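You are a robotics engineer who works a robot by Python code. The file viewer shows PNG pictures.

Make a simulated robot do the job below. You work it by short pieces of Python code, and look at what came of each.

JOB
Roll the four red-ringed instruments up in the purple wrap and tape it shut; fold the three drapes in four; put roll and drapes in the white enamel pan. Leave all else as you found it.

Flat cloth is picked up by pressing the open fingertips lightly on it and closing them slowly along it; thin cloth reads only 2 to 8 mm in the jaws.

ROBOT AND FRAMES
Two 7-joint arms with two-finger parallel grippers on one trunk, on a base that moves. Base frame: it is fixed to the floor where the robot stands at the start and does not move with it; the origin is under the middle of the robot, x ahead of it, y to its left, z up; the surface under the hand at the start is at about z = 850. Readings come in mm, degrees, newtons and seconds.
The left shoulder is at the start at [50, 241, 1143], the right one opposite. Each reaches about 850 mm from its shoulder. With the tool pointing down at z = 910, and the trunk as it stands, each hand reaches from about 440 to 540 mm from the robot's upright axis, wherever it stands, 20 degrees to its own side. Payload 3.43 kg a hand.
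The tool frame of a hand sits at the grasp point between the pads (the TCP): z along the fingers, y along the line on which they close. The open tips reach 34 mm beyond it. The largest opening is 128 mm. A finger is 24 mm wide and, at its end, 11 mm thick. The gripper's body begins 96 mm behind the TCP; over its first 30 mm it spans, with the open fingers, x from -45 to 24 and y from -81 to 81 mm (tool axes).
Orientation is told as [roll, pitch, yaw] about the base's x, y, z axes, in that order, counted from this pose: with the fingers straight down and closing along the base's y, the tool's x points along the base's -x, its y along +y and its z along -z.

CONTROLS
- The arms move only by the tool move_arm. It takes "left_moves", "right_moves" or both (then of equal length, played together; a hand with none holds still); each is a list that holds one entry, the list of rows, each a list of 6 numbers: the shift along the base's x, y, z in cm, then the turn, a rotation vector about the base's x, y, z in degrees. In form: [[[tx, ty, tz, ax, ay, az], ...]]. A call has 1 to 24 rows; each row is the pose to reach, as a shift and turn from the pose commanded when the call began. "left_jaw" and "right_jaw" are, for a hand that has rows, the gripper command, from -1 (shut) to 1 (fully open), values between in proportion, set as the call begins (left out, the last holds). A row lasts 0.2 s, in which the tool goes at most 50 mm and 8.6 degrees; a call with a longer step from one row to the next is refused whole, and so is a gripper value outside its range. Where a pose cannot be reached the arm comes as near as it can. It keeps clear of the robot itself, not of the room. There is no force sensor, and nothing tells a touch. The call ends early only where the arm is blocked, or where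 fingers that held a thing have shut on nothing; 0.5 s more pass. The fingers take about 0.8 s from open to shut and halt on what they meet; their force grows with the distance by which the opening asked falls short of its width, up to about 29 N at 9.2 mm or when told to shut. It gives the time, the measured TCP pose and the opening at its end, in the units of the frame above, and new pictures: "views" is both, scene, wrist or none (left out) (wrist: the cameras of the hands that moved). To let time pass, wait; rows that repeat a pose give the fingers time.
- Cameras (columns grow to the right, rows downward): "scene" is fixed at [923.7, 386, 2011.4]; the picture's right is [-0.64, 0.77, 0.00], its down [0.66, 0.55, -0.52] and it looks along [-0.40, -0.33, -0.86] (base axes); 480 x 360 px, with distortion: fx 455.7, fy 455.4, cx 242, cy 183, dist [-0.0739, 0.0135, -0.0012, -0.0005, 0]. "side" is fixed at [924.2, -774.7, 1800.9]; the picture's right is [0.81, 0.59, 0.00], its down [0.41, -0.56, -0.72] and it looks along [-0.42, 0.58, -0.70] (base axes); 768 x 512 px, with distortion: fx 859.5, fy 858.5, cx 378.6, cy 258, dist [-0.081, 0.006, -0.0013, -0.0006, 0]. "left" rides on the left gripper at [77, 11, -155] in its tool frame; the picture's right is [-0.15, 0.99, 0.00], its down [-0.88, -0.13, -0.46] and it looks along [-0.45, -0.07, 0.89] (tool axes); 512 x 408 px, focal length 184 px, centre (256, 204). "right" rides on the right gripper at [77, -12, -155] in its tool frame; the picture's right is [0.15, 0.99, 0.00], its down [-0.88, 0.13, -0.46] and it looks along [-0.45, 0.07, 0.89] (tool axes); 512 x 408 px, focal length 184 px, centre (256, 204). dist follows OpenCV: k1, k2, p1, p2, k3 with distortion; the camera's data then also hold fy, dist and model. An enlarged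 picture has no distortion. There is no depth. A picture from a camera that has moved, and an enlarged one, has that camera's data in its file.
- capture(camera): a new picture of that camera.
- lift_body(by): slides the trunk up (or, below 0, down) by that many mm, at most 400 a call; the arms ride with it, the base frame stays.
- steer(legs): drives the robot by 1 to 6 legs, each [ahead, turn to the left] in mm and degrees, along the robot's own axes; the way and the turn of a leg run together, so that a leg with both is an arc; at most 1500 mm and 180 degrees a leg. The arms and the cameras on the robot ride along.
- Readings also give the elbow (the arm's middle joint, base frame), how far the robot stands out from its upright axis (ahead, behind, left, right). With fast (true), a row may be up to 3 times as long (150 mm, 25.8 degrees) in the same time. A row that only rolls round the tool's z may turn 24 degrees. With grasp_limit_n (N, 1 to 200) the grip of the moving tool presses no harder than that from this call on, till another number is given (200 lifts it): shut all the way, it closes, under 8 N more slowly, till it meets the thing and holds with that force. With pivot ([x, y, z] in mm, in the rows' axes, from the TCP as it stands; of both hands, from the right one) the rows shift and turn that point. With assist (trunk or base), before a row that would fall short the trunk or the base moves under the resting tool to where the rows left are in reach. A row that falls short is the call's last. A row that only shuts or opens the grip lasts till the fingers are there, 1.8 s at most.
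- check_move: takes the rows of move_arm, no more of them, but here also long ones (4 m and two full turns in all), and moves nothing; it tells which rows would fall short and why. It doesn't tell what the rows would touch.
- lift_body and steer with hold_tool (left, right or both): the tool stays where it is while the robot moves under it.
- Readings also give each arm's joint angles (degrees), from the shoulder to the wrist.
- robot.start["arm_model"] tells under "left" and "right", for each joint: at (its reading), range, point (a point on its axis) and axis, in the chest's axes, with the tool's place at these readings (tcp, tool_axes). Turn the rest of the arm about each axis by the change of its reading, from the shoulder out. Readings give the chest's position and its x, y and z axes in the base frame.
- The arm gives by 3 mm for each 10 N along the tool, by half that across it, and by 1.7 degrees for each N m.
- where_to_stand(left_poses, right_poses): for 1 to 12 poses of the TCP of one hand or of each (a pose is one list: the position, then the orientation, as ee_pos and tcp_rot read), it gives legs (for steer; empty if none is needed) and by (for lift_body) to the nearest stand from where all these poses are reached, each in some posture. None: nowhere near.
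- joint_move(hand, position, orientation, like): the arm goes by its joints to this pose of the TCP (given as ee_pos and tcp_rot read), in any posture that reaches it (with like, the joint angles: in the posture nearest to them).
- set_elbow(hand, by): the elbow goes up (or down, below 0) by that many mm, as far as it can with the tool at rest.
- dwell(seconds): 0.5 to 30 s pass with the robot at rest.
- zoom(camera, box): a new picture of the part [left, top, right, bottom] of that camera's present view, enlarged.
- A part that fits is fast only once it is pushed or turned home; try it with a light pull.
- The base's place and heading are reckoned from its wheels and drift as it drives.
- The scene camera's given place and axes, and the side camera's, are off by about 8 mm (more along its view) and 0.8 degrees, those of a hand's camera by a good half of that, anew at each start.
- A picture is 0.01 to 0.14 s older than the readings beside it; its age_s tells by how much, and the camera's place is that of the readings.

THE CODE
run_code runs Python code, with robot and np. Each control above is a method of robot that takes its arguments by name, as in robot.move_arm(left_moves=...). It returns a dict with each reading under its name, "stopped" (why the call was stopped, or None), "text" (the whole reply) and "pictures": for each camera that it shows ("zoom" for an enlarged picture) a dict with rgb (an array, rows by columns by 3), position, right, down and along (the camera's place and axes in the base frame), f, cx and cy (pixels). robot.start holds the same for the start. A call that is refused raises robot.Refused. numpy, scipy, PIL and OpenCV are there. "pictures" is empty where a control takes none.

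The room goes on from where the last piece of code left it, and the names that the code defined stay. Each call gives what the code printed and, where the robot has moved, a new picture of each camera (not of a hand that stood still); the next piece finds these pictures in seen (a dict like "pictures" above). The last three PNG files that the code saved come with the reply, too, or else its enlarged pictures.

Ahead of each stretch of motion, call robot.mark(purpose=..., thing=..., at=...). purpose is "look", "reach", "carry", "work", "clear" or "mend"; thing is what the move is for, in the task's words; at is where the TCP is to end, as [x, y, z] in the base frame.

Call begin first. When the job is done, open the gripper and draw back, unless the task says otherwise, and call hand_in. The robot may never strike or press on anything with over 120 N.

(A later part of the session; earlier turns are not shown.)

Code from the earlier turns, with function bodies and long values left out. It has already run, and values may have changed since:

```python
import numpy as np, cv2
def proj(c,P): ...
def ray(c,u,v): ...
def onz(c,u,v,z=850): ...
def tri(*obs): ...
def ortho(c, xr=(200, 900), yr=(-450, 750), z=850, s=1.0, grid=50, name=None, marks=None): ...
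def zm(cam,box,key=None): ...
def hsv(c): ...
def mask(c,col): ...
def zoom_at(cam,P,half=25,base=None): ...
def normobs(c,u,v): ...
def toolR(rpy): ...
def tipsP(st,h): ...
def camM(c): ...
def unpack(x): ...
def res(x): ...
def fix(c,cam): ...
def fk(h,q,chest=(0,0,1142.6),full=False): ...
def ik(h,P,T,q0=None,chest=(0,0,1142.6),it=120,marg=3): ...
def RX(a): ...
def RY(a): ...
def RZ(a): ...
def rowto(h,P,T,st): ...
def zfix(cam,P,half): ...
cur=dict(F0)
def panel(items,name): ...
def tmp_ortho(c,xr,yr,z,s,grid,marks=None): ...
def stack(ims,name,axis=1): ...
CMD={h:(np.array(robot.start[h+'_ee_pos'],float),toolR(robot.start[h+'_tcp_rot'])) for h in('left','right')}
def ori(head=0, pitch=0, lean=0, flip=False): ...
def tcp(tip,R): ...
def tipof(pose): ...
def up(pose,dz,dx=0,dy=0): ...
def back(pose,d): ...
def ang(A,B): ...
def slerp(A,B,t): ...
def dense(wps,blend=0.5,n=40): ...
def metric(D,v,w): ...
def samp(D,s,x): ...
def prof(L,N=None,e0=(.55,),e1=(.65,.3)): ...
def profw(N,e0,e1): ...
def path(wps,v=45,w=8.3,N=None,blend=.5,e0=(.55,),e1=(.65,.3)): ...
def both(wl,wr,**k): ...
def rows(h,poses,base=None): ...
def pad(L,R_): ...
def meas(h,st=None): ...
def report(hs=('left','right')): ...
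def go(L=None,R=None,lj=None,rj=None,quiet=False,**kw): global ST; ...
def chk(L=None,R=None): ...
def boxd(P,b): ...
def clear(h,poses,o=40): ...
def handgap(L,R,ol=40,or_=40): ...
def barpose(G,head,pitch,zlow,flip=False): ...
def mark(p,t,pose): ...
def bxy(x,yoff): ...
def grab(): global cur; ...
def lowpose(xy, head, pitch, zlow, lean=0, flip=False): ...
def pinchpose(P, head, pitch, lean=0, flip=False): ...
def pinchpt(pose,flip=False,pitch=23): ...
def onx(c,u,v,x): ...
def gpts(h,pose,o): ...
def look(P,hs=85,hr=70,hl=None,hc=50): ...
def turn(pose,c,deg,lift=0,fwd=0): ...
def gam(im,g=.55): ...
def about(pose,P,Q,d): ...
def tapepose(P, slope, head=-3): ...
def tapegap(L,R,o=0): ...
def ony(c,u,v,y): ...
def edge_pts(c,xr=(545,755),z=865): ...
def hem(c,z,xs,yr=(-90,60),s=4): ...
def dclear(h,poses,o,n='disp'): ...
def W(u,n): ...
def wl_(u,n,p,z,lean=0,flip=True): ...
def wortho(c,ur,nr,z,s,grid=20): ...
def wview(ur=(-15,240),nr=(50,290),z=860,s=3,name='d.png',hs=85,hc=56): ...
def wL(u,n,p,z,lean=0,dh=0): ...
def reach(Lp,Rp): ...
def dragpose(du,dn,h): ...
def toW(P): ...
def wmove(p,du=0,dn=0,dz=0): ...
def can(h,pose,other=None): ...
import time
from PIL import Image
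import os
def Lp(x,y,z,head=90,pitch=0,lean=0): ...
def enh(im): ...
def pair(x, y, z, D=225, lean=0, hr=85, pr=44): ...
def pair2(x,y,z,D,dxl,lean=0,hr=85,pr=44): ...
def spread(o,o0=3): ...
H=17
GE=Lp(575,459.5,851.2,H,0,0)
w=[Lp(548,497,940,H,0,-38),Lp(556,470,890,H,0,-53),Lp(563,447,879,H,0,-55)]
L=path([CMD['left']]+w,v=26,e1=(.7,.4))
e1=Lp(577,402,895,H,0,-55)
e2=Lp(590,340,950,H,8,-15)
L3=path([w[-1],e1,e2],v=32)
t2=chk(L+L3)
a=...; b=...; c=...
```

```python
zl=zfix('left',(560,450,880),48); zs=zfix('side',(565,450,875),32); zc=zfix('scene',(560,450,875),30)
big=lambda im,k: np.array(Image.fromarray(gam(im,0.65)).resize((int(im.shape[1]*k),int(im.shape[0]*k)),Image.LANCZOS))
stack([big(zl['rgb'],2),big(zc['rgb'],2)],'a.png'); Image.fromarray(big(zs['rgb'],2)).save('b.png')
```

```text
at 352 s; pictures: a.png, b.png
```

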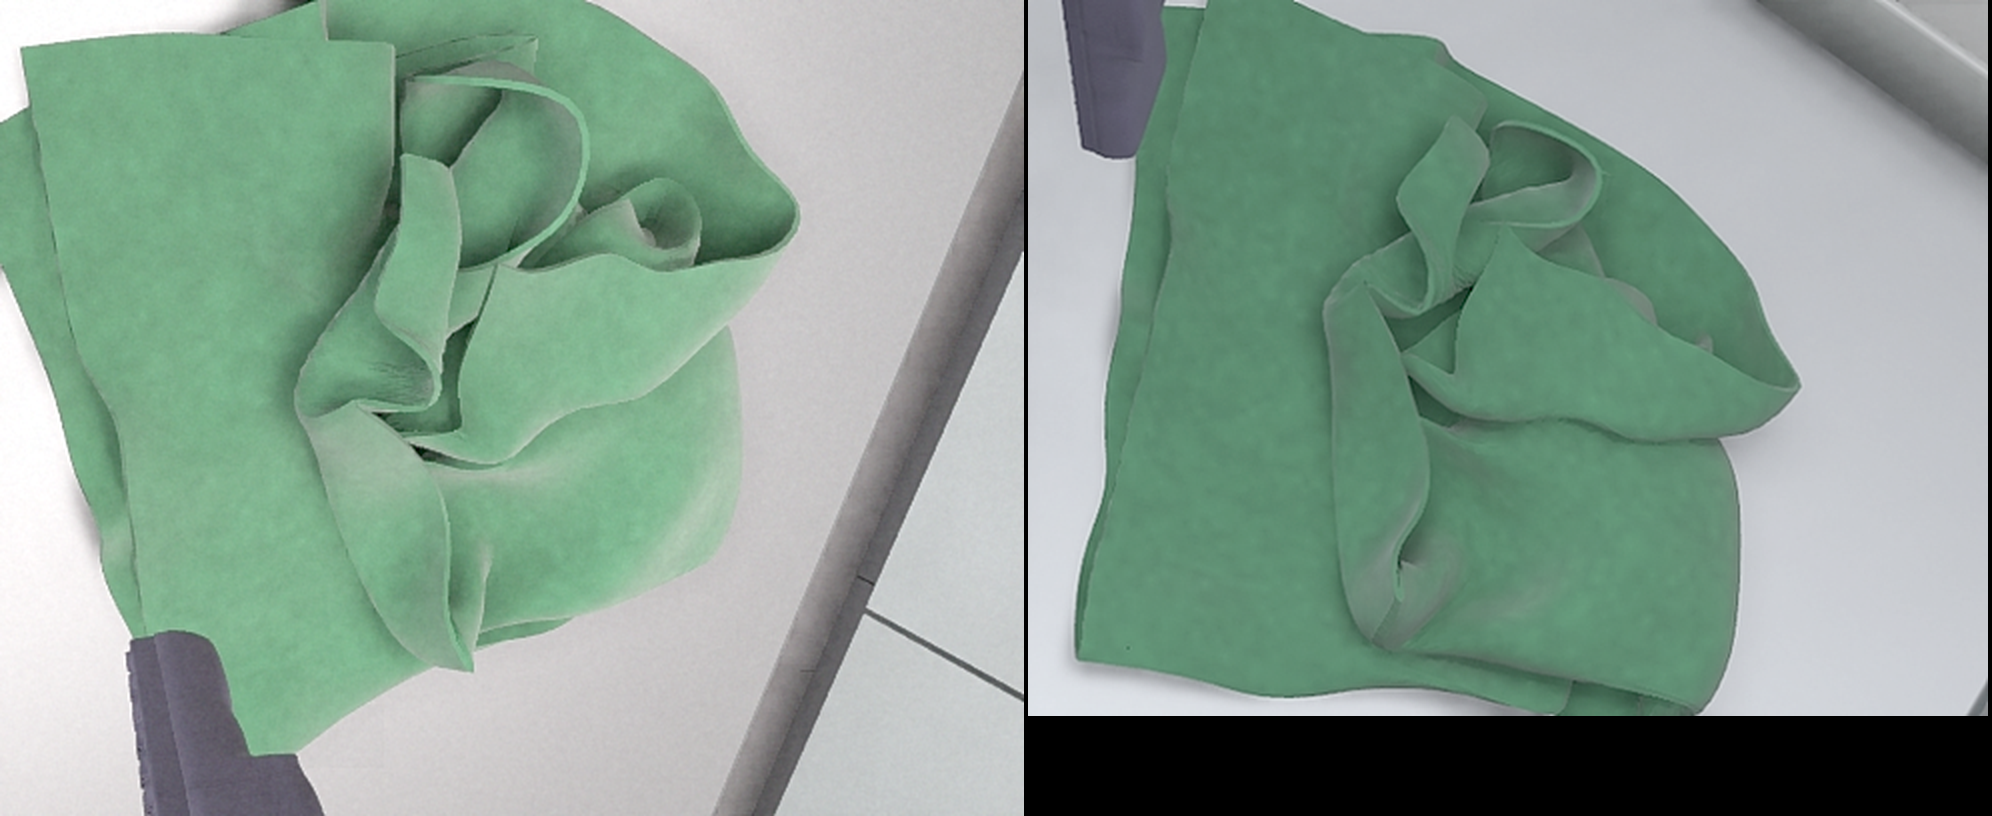

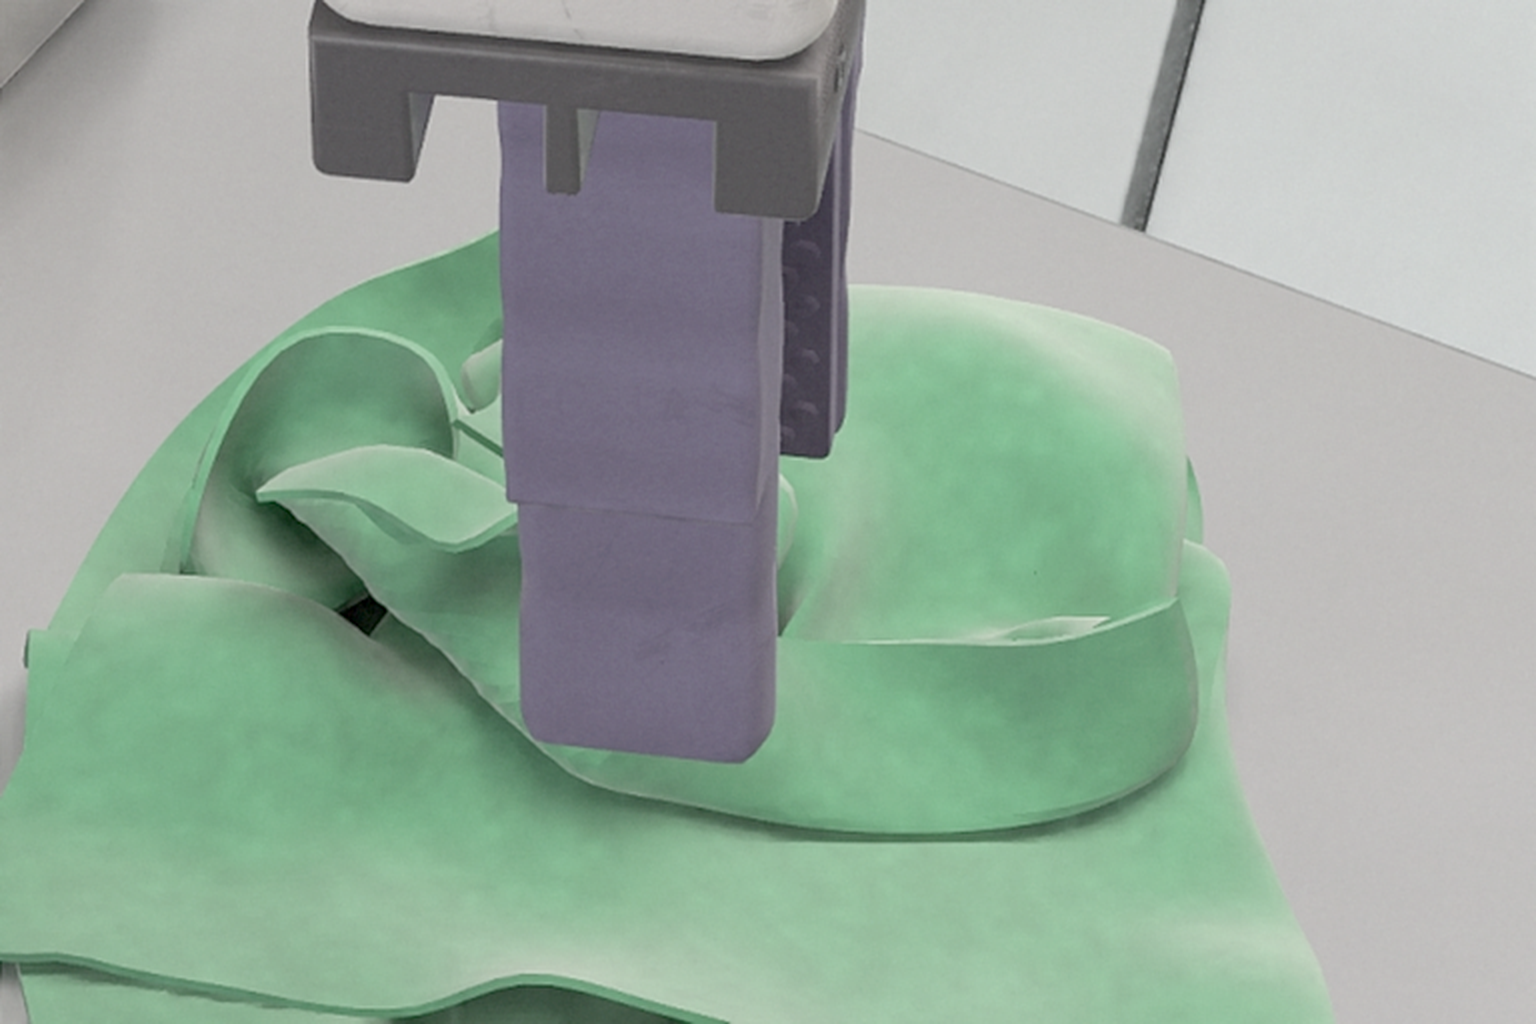

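```python
def T3(l=None,c=None,s=None):
    o=[]
    if l: o.append((zl,l[0]/2,l[1]/2))
    if c: o.append((zc,(c[0]-1028)/2,c[1]/2))
    if s: o.append((zs,s[0]/2,s[1]/2))
    return tri(*o)
print('K1',T3((402,155),(1453,117),(258,495)))
print('K1 edge a',T3((378,315),(1398,200),(450,548)))
print('K1 edge b',T3((455,180),(1487,150),(385,447)))
print('K2',T3((497,263),(1503,224),(455,422)))
print('fold tip',T3((470,668),(1400,598),(1178,600)))
print('loop',T3((585,140),(1600,178),(335,330)))
print('far peak',T3((798,215),(1798,385)))
print('T',T3((22,47),(1210,-30)))
```

```text
K1 (array([519.6, 410.7, 884.3]), array([1. , 0.3, 0.9]))
K1 edge a (array([542.8, 410.8, 887.7]), array([1.8, 0.3, 1.6]))
K1 edge b (array([524.5, 420.5, 888. ]), array([2.2, 2.1, 4.1]))
K2 (array([533.4, 430.5, 888.3]), array([1. , 0.4, 0.9]))
fold tip (array([609. , 453.7, 882.6]), array([0.7, 0.6, 0.7]))
loop (array([513.3, 441.4, 886.6]), array([1.2, 1. , 1.1]))
far peak (array([521.1, 495.3, 879.5]), array([0.3, 0.3]))
T (array([515.1, 353.6, 858.1]), array([1.6, 1.6]))
at 352 s; pictures: none, as the robot has not moved
```

```python
K=tcp((533,413,877),ori(10,40,0))
L=path([CMD['left'],back(K,75),back(K,35)],v=36)
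t=chk(L+[K]); clear('left',L+[K],26)
if 'every row' in t:
    mark('mend','green drape',K)
    go(L,lj=25)
    grab()
    zl=zfix('left',(530,415,885),45); zs=zfix('side',(540,420,880),32); zc=zfix('scene',(540,420,880),26)
    stack([big(zl['rgb'],1.5),big(zc['rgb'],1.5)],'a.png'); Image.fromarray(big(zs['rgb'],1.3)).save('b.png')
```

```text
chk 8 every row is in reach
left clear {'fing-table': (19.0, 7)}
t 354.3 rows 7 chest z 1143.1
  left tip [511.2 409.2 903.8] err [0.4 0.2 0. ] 0.2 open 24.4 q [105, 85, -112, 124, -127, 59, -120]
at 354 s; pictures: scene, left, side, a.png, b.png
```

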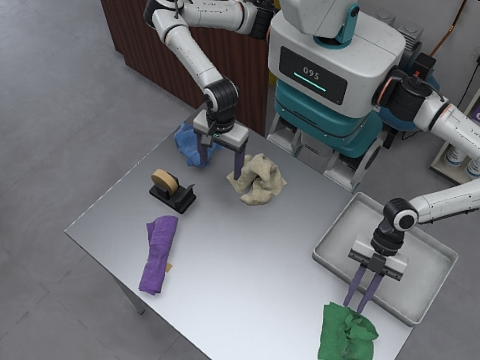

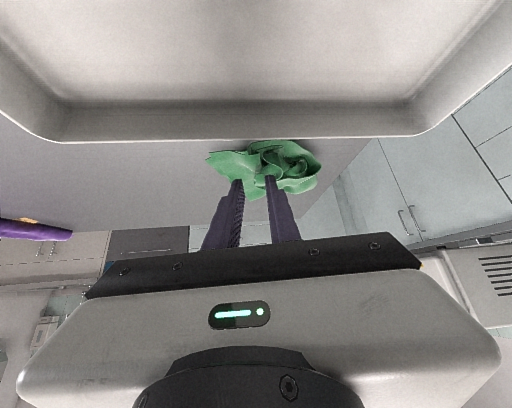

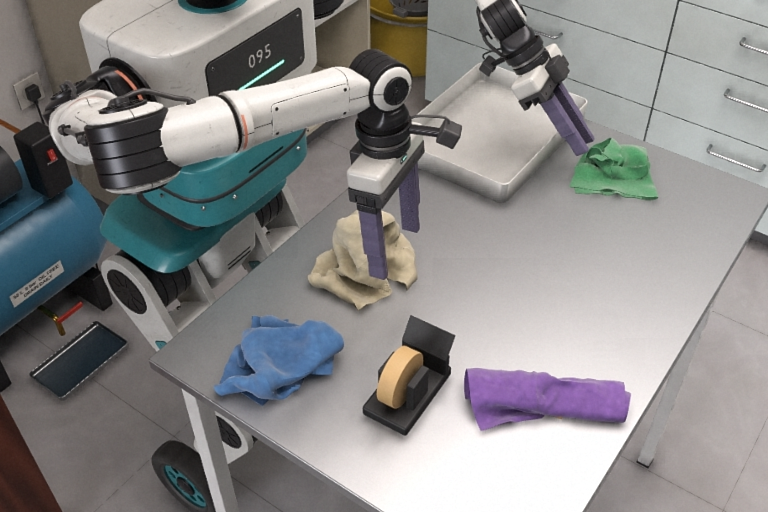

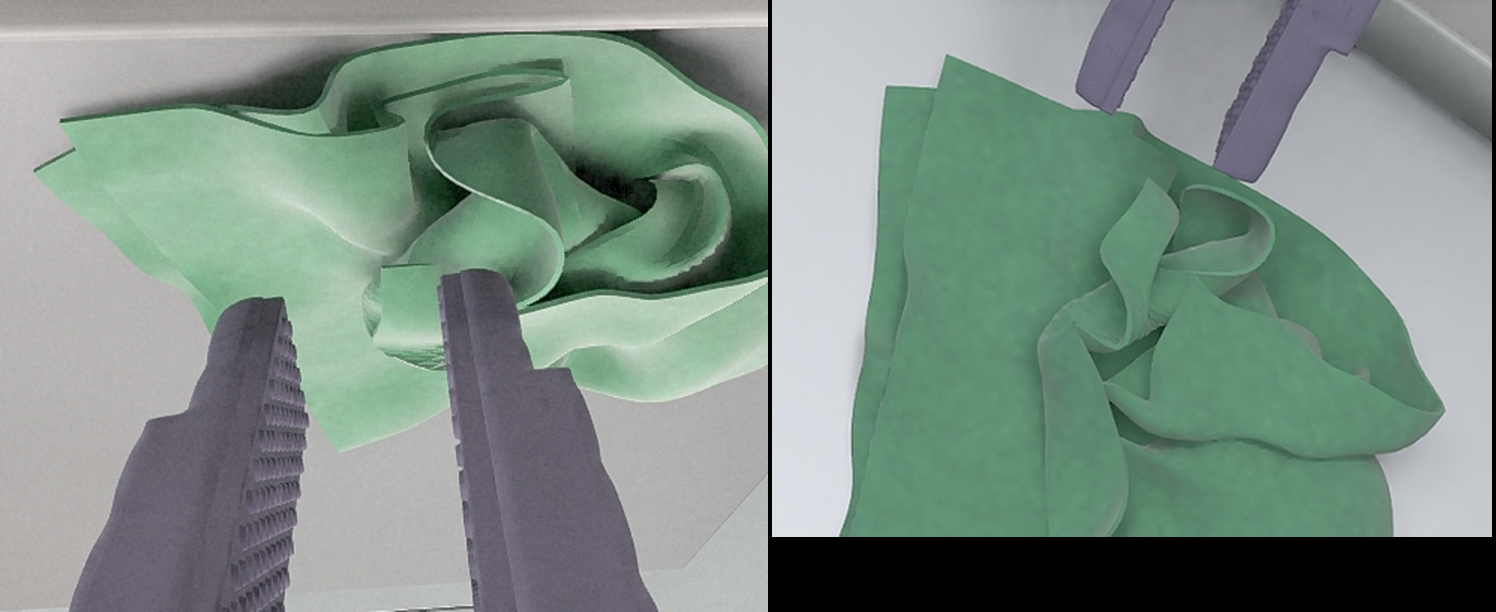

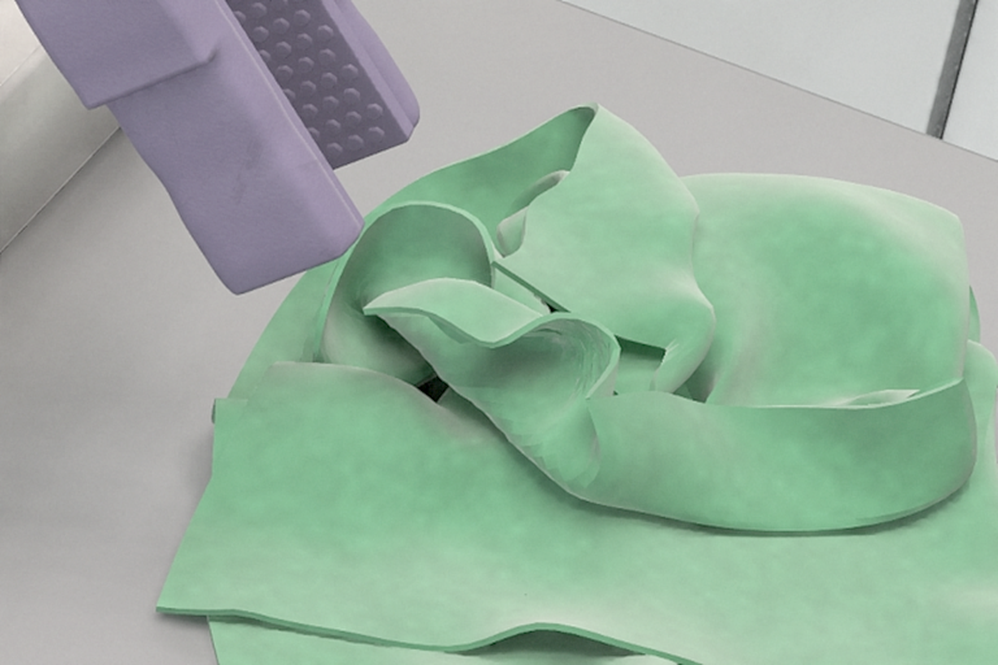

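```python
K=tcp((534,414,877),ori(10,40,0))
go(path([CMD['left'],K],v=14))
go([K],lj=0,grasp_limit_n=12)
grab()
zl=zfix('left',(530,415,885),45); zs=zfix('side',(540,420,880),32)
stack([big(zl['rgb'],1.3),big(zs['rgb'],1.1)],'a.png')
```

```text
t 355.6 rows 5 chest z 1143.1
  left tip [534.3 414.5 877.4] err [0.3 0.5 0.5] 0.1 open 24.4 q [101, 81, -114, 118, -130, 54, -118]
t 357.5 rows 1 chest z 1143.0
  left tip [534.3 414.3 877.5] err [0.3 0.4 0.6] 0.1 open 1.9 q [101, 81, -114, 118, -130, 54, -118]
at 358 s; pictures: scene, left, side, a.png
```

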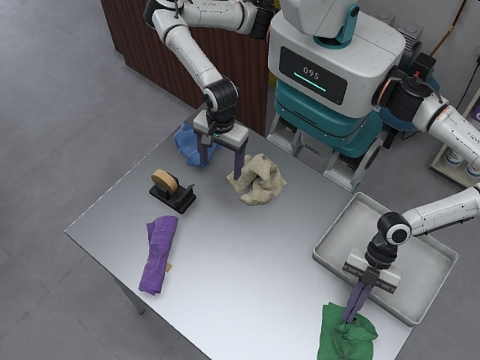

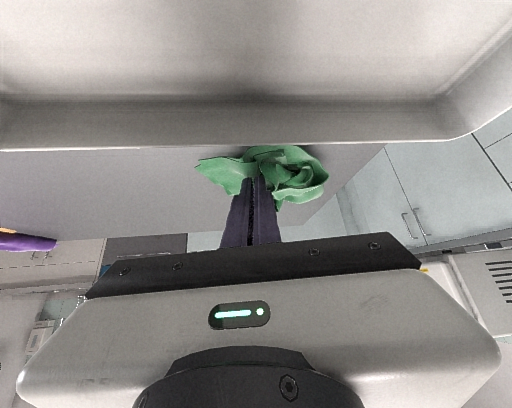

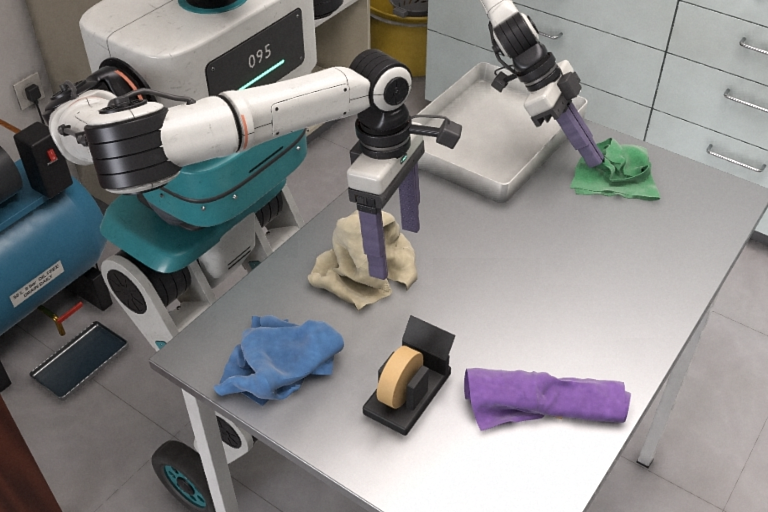

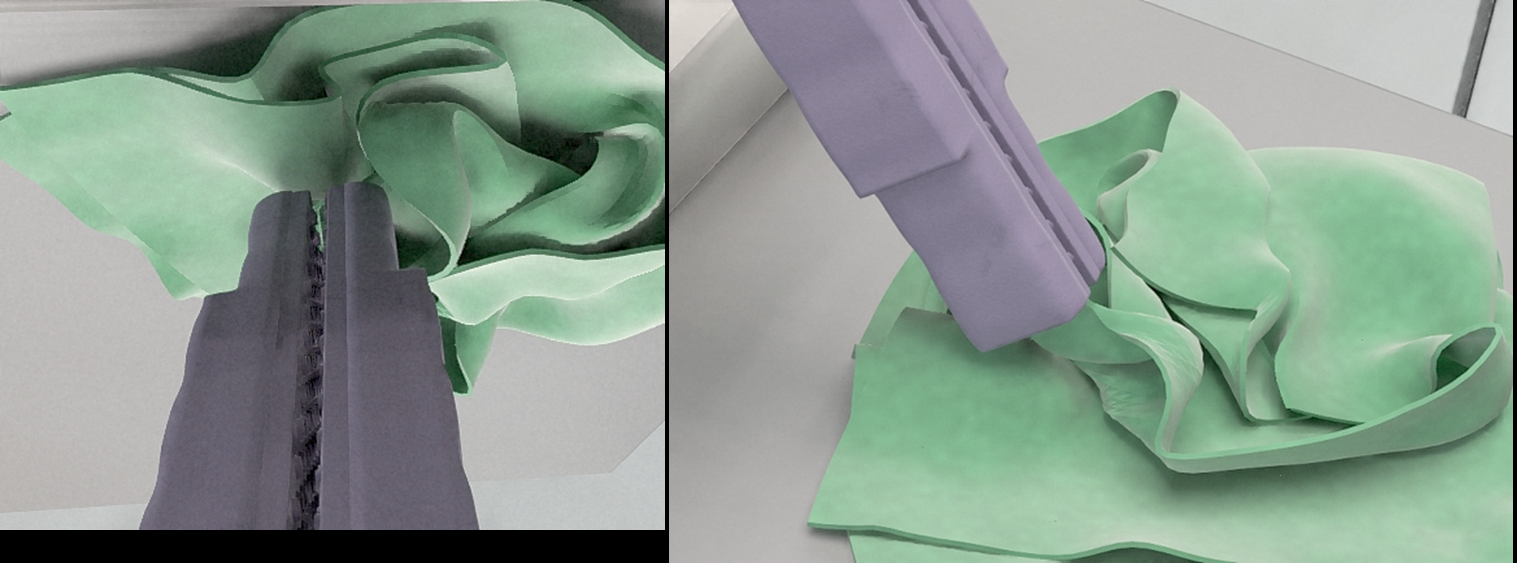

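```python
top=Lp(540,200,1270,75,10,35)
L=path([CMD['left'],up(CMD['left'],90,5,-5),Lp(545,330,1150,35,30,12),top],v=38,e0=(.25,.6),e1=(.7,.4,.2))
t=chk(L); handgap(L,[CMD['right']],3,93)
if 'every row' in t:
    mark('mend','green drape',top)
    go(L,lj=0,grasp_limit_n=16)
    grab()
    zs=zfix('side',(540,200,1070),150); zc=zfix('scene',(540,200,1070),70)
    stack([big(zs['rgb'],1.3),big(zc['rgb'],1.5)],'a.png')
```

```text
chk 16 every row is in reach
handgap (np.float64(145.6), 15, 'cam', 'wrist')
t 361.2 rows 16 chest z 1142.3
  left tip [ 540.1  200.1 1270.1] err [-0.   0.2  0.1] 0.2 open 1.9 q [136, 36, -90, 84, -83, 97, -54]
at 365 s; pictures: scene, left, side, a.png
```

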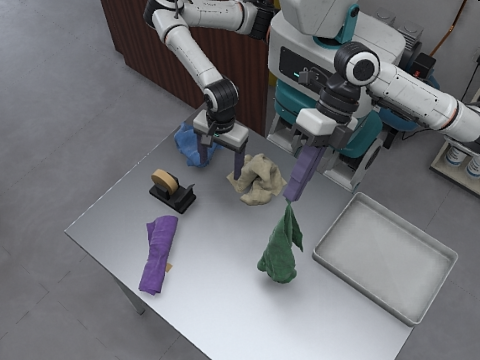

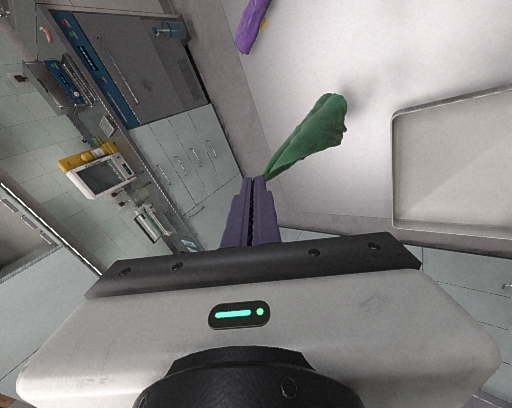

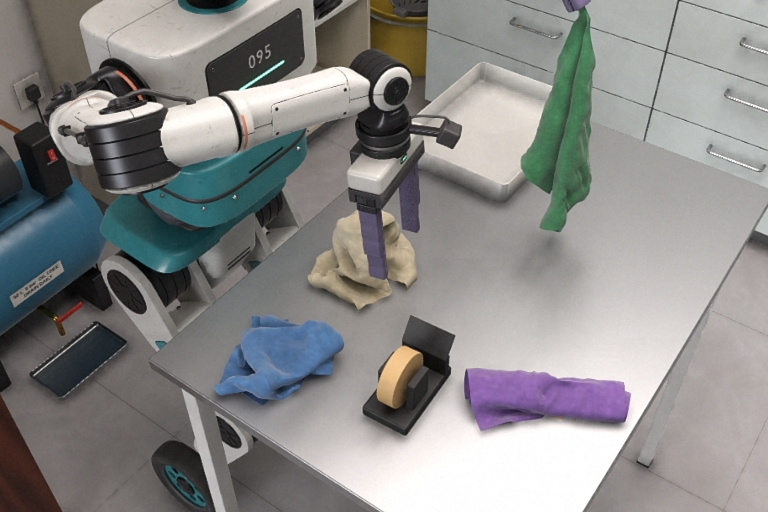

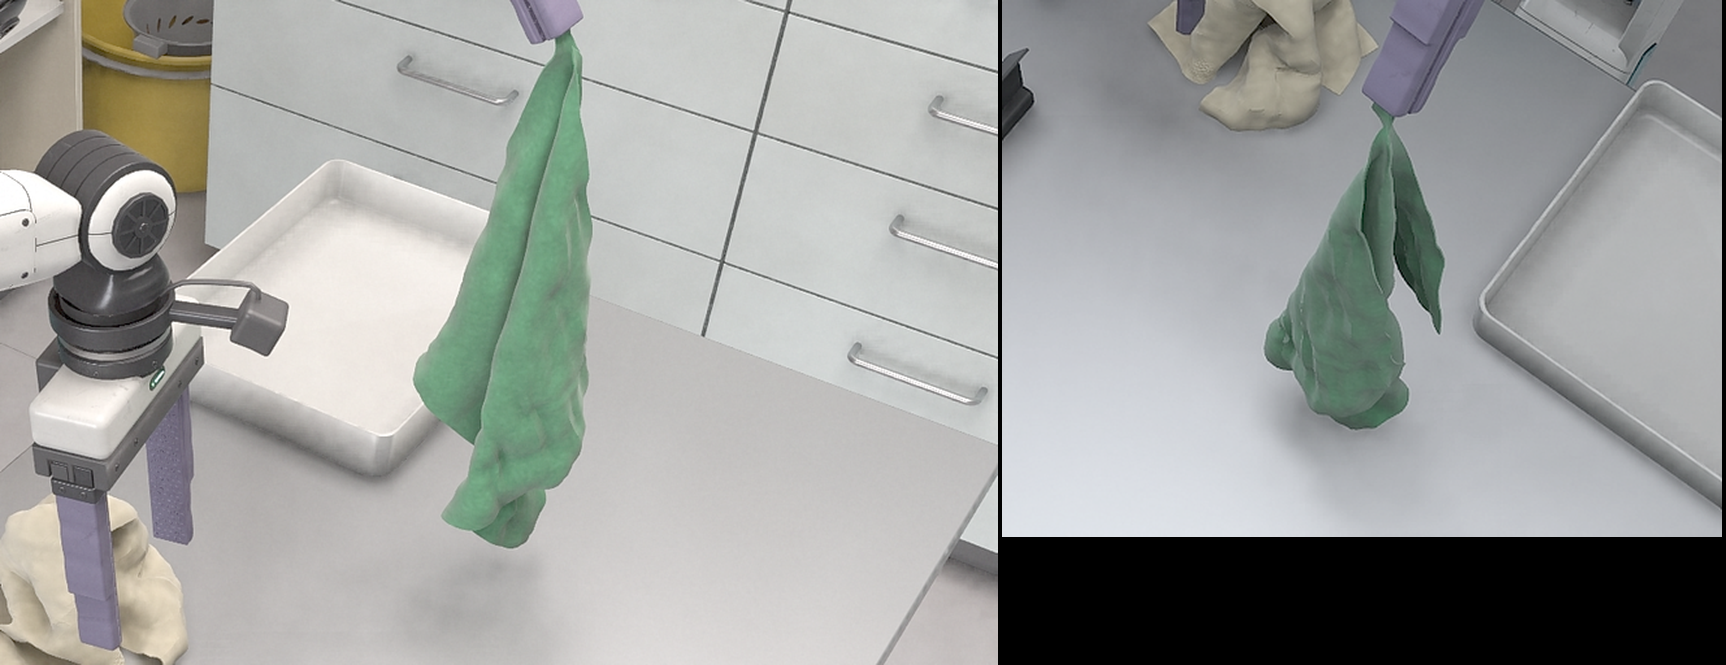

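```python
zs=zfix('side',(530,200,1000),70); zc=zfix('scene',(530,200,1050),48); zl=zfix('left',(535,200,1050),50)
stack([big(zc['rgb'],2),big(zl['rgb'],2)],'a.png'); Image.fromarray(big(zs['rgb'],2)).save('b.png')
Image.fromarray(cur['right']['rgb']).save('c.png')
```

```text
at 367 s; pictures: a.png, b.png, c.png
```

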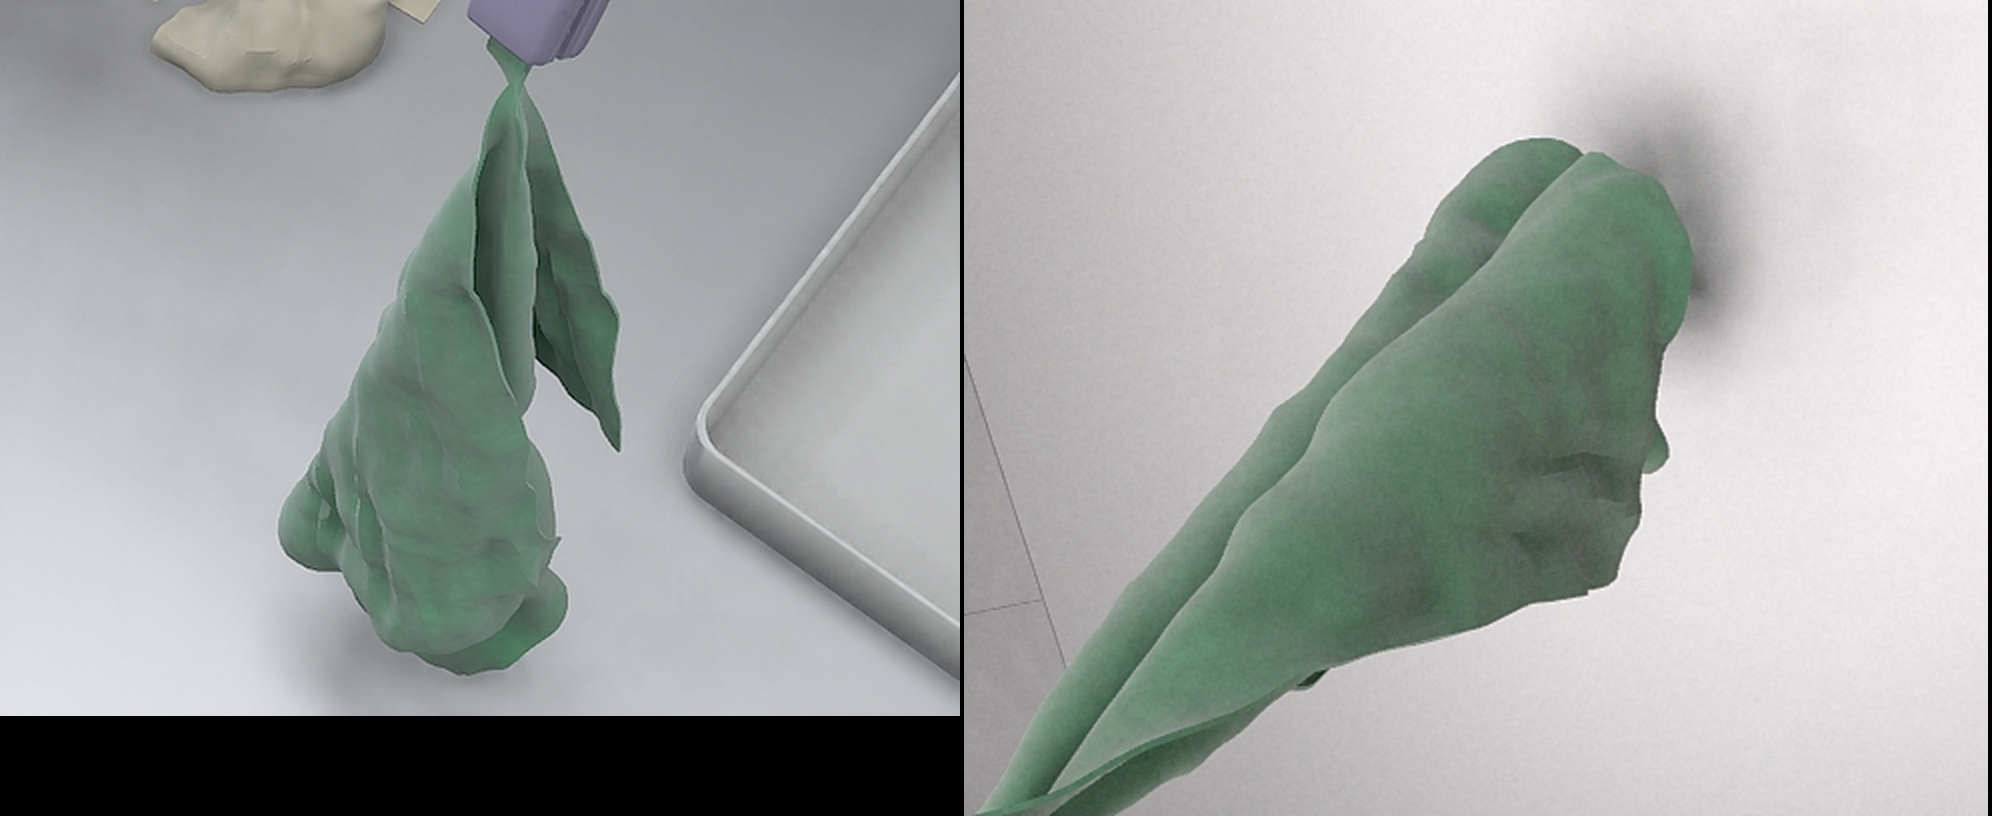

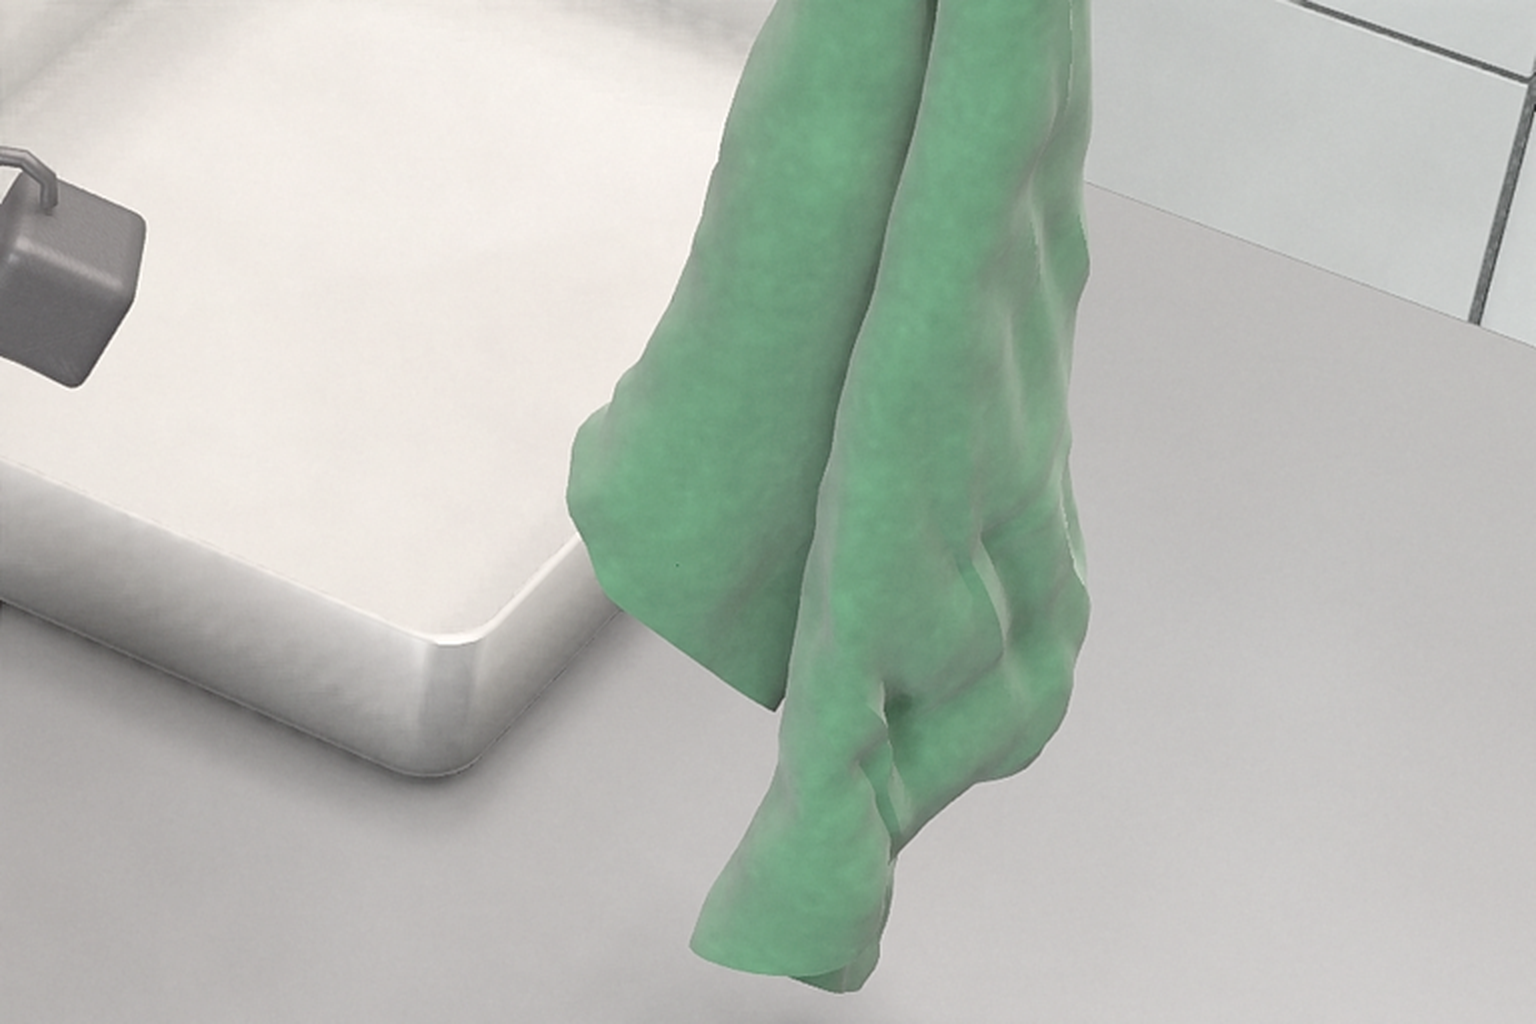

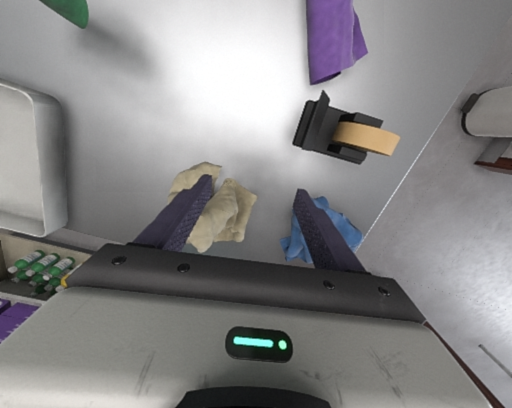

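```python
print('corner',tri((zs,775/2,710/2),(zc,620/2,452/2)))
print('fold',tri((zs,568/2,500/2),(zc,535/2,350/2)))
print('bottom',tri((zs,690/2,945/2),(zc,280/2,530/2)))
time.sleep(0.5)
zs2=zfix('side',(530,200,1000),70); zc2=zfix('scene',(530,200,1050),48)
stack([big(zs2['rgb'],1.2),big(zc2['rgb'],1.7)],'a.png')
```

```text
corner (array([503.9, 236.1, 929.9]), array([22.4, 22.4]))
fold (array([487.7, 199.2, 985.2]), array([2.3, 2.3]))
bottom (array([558.6, 156.3, 919.1]), array([12.1, 12.1]))
at 367 s; pictures: a.png
```

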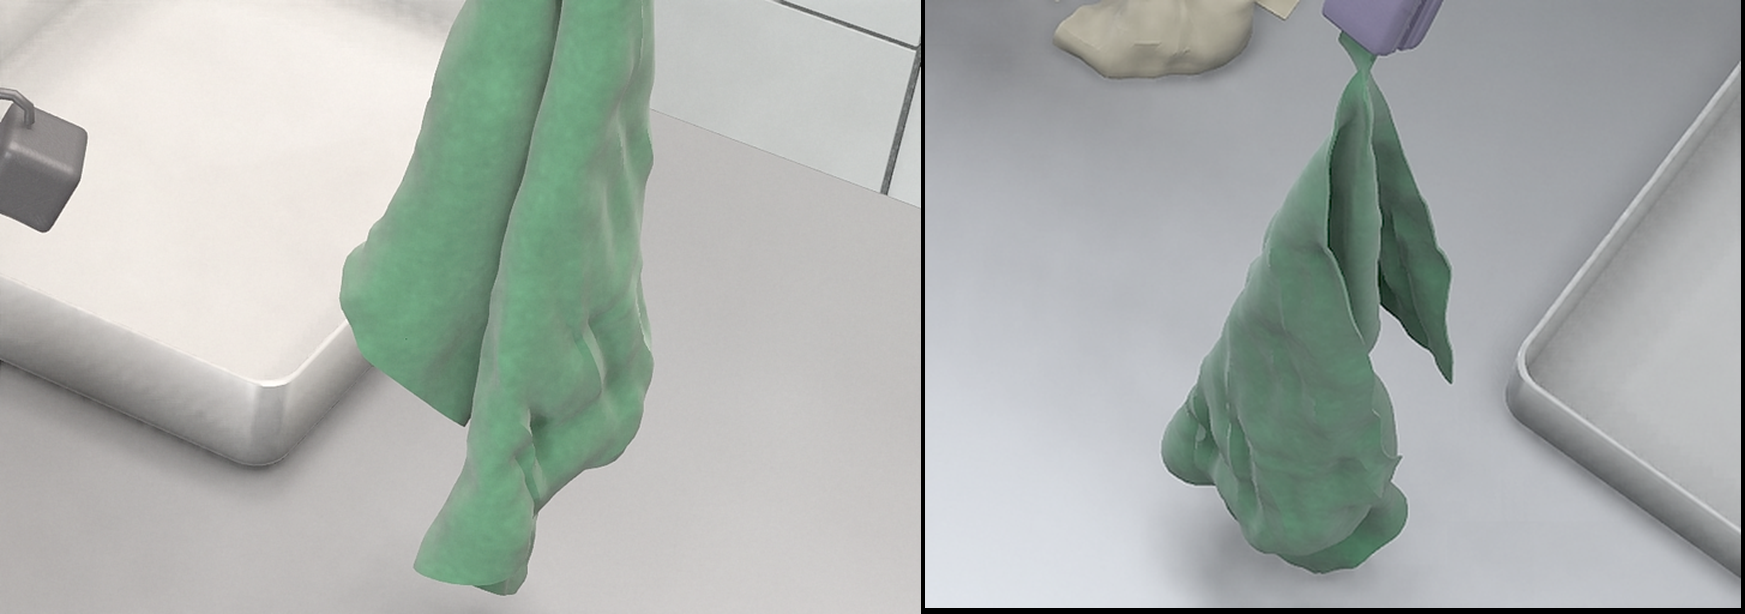

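```python
P0=tipof(CMD['left'])
for z in (950,980,1010,1030):
    p=onz(zc,310,226,z); q=onz(zc,280,270,z); print(z,p.round(),np.linalg.norm(p-P0).round(),'| other',q.round(),np.linalg.norm(q-P0).round(), proj(zs,p)[0].round()*2)
def roll(pose,a): return tcp(tipof(pose),pose[1]@RZ(-a))
T2=up(roll(CMD['left'],175),0,15,-70)
L=path([CMD['left'],T2],w=8.3)
print(len(L)); chk(L)
for hd,p in [(60,90),(60,80),(75,85),(45,85),(90,85)]:
    G=tcp((545,70,1015),ori(hd,p,0,True)); print(hd,p,can('right',G,T2),can('right',back(G,90),T2)); clear('right',[G,back(G,90)],40)
```

```text
950 [488. 237. 950.] 326.0 | other [526. 239. 950.] 323.0 [644. 548.]
980 [500. 241. 980.] 296.0 | other [537. 243. 980.] 293.0 [720. 448.]
1010 [ 512.  245. 1010.] 265.0 | other [ 548.  248. 1010.] 264.0 [798. 346.]
1030 [ 521.  248. 1030.] 246.0 | other [ 556.  250. 1030.] 246.0 [852. 276.]
23
chk 23 every row is in reach
60 90 ok ok
right clear {}
60 80 ok ok
right clear {}
75 85 ok ok
right clear {}
45 85 ok ok
right clear {}
90 85 ok ok
right clear {}
at 367 s; pictures: scene, side
```

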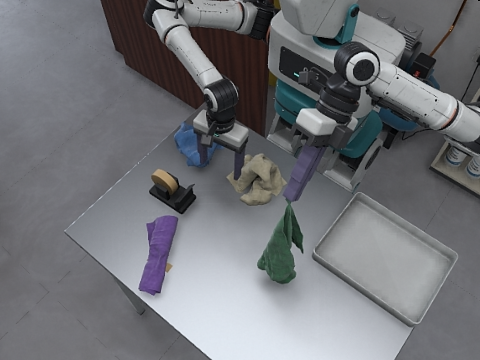

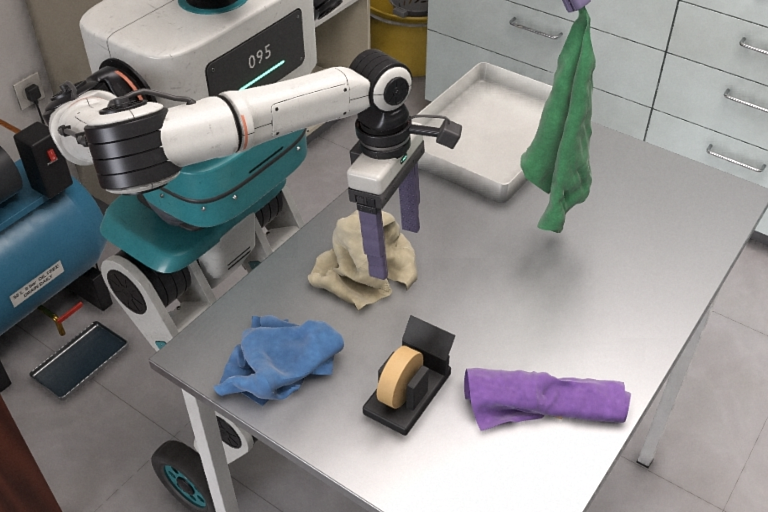

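```python
print(tri((zs,600/2,590/2),(zc,620/2,452/2)))
T2=up(roll(CMD['left'],110),55,15,-45)
G0=tcp((525,90,1000),ori(58,78,0,True))
L,R=both([CMD['left'],T2],[CMD['right'],tcp((470,-30,1010),ori(35,45,0,True)),back(G0,85)],e0=(.3,.65),e1=(.75,.5,.25))
t=chk(L,R); clear('right',R+[G0],93); handgap(L,R,3,93); print(np.round(T2[1],2))
if 'every row' in t:
    mark('mend','green drape',G0)
    go(L,R,rj=44)
    time.sleep(3)
    grab()
    zs=zfix('side',(540,130,1060),95); zc=zfix('scene',(540,130,1080),55); zr=zfix('right',(530,100,1020),90)
    stack([big(zs['rgb'],1.3),big(zc['rgb'],1.8)],'a.png'); Image.fromarray(big(zr['rgb'],1.8)).save('b.png')
```

```text
(array([481. , 234.8, 935.5]), array([0.9, 0.9]))
chk 16 every row is in reach
right clear {}
handgap (np.float64(145.9), 0, 'cam', 'wrist')
[[ 0.8   0.12  0.59]
 [ 0.13 -0.99  0.02]
 [ 0.59  0.06 -0.81]]
t 371.1 rows 16 chest z 1142.7
  left tip [ 555.6  155.1 1325. ] err [ 0.6  0.1 -0. ] 0.1 open 1.9 q [141, 22, -94, 65, -79, 98, 51]
  right tip [ 481.4   18.7 1017.9] err [ 0.5 -0.8  0.3] 0.2 open 44.0 q [78, 56, -91, 128, -165, 17, 64]
at 374 s; pictures: scene, right, left, side, a.png, b.png
```

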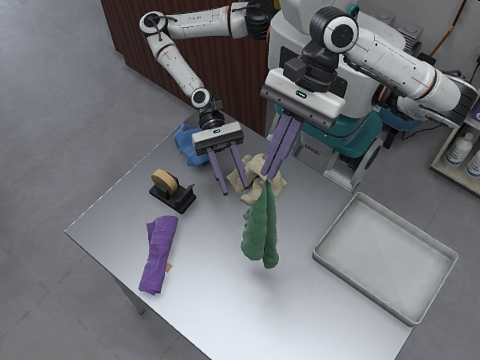

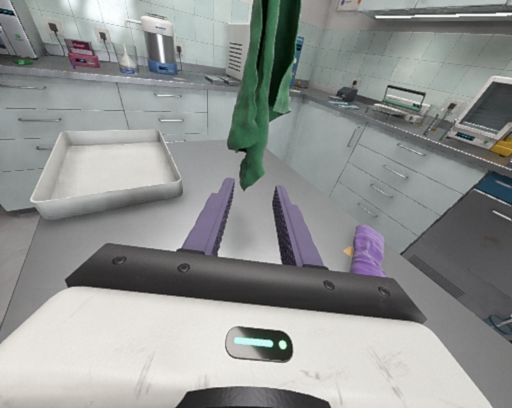

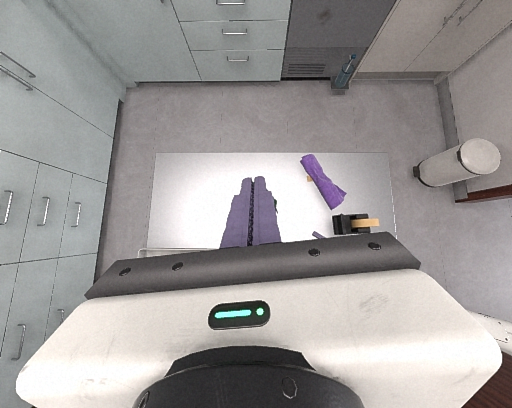

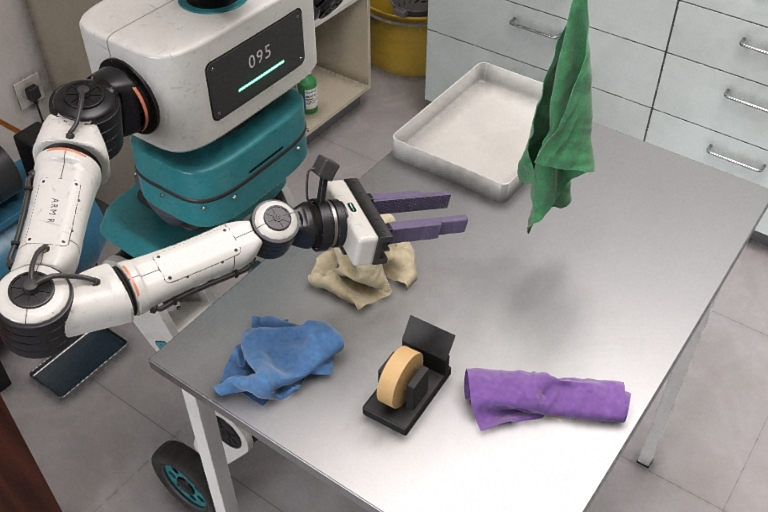

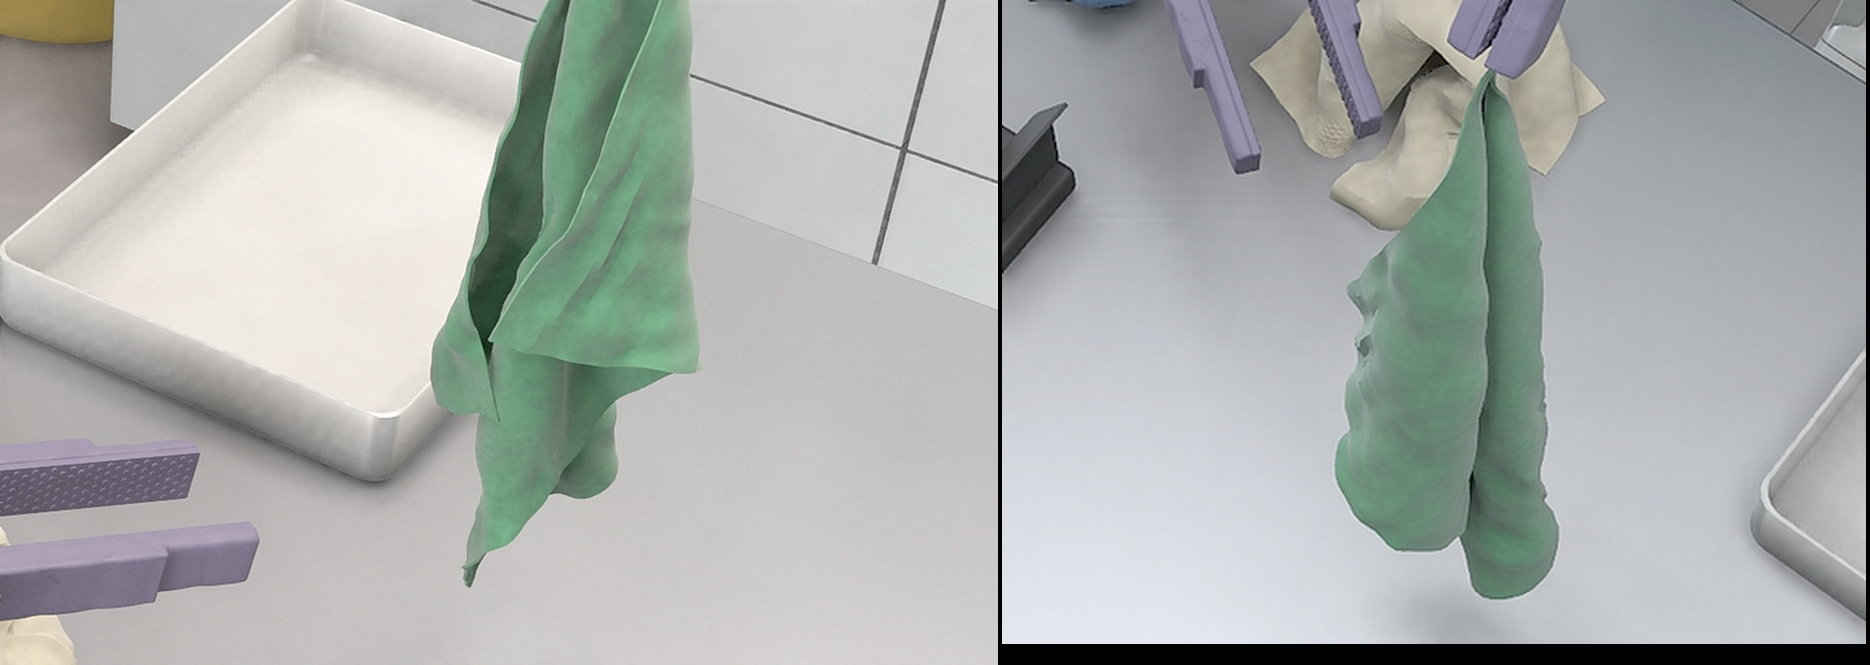

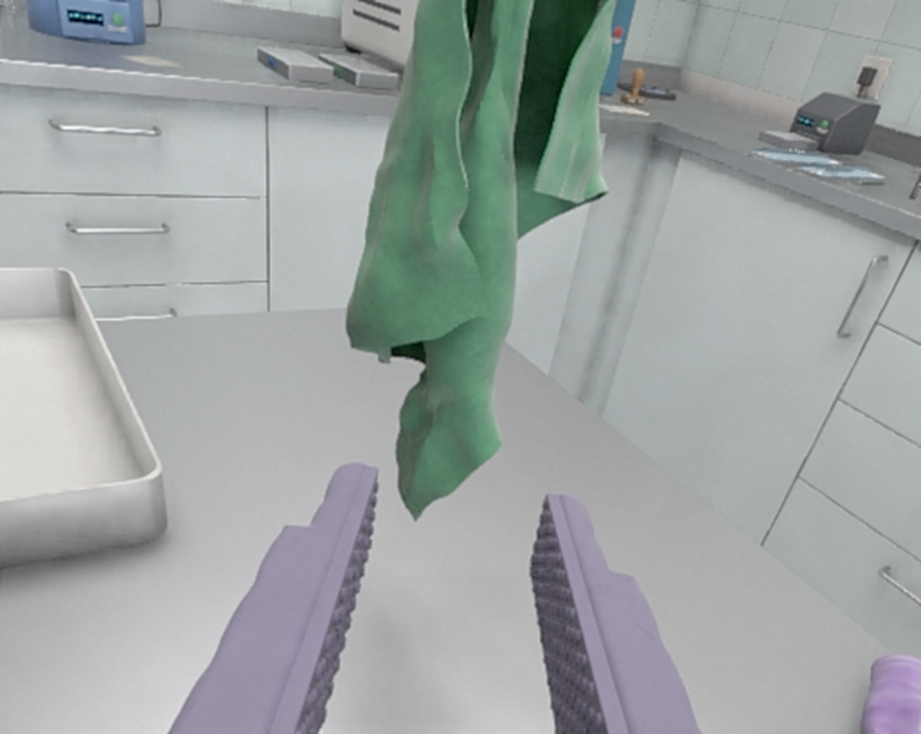

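```python
print('long',tri((zs,498/1.3,420/1.3),(zr,487/1.8,312/1.8)))
print('short',tri((zs,490/1.3,340/1.3),(zr,535/1.8,190/1.8)))
print('diag',tri((zs,469/1.3,586/1.3),(zr,416/1.8,519/1.8)))
grab()
zs=zfix('side',(540,120,1040),55); zr=zfix('right',(535,110,1040),55)
stack([big(zs['rgb'],1.3),big(zr['rgb'],1.6)],'a.png')
```

```text
long (array([ 550.6,  119.6, 1030.9]), array([1.5, 1.5]))
short (array([ 548.9,  103. , 1080.2]), array([0.3, 0.3]))
diag (array([542.4, 137.6, 920.9]), array([1.3, 1.3]))
at 374 s; pictures: a.png
```

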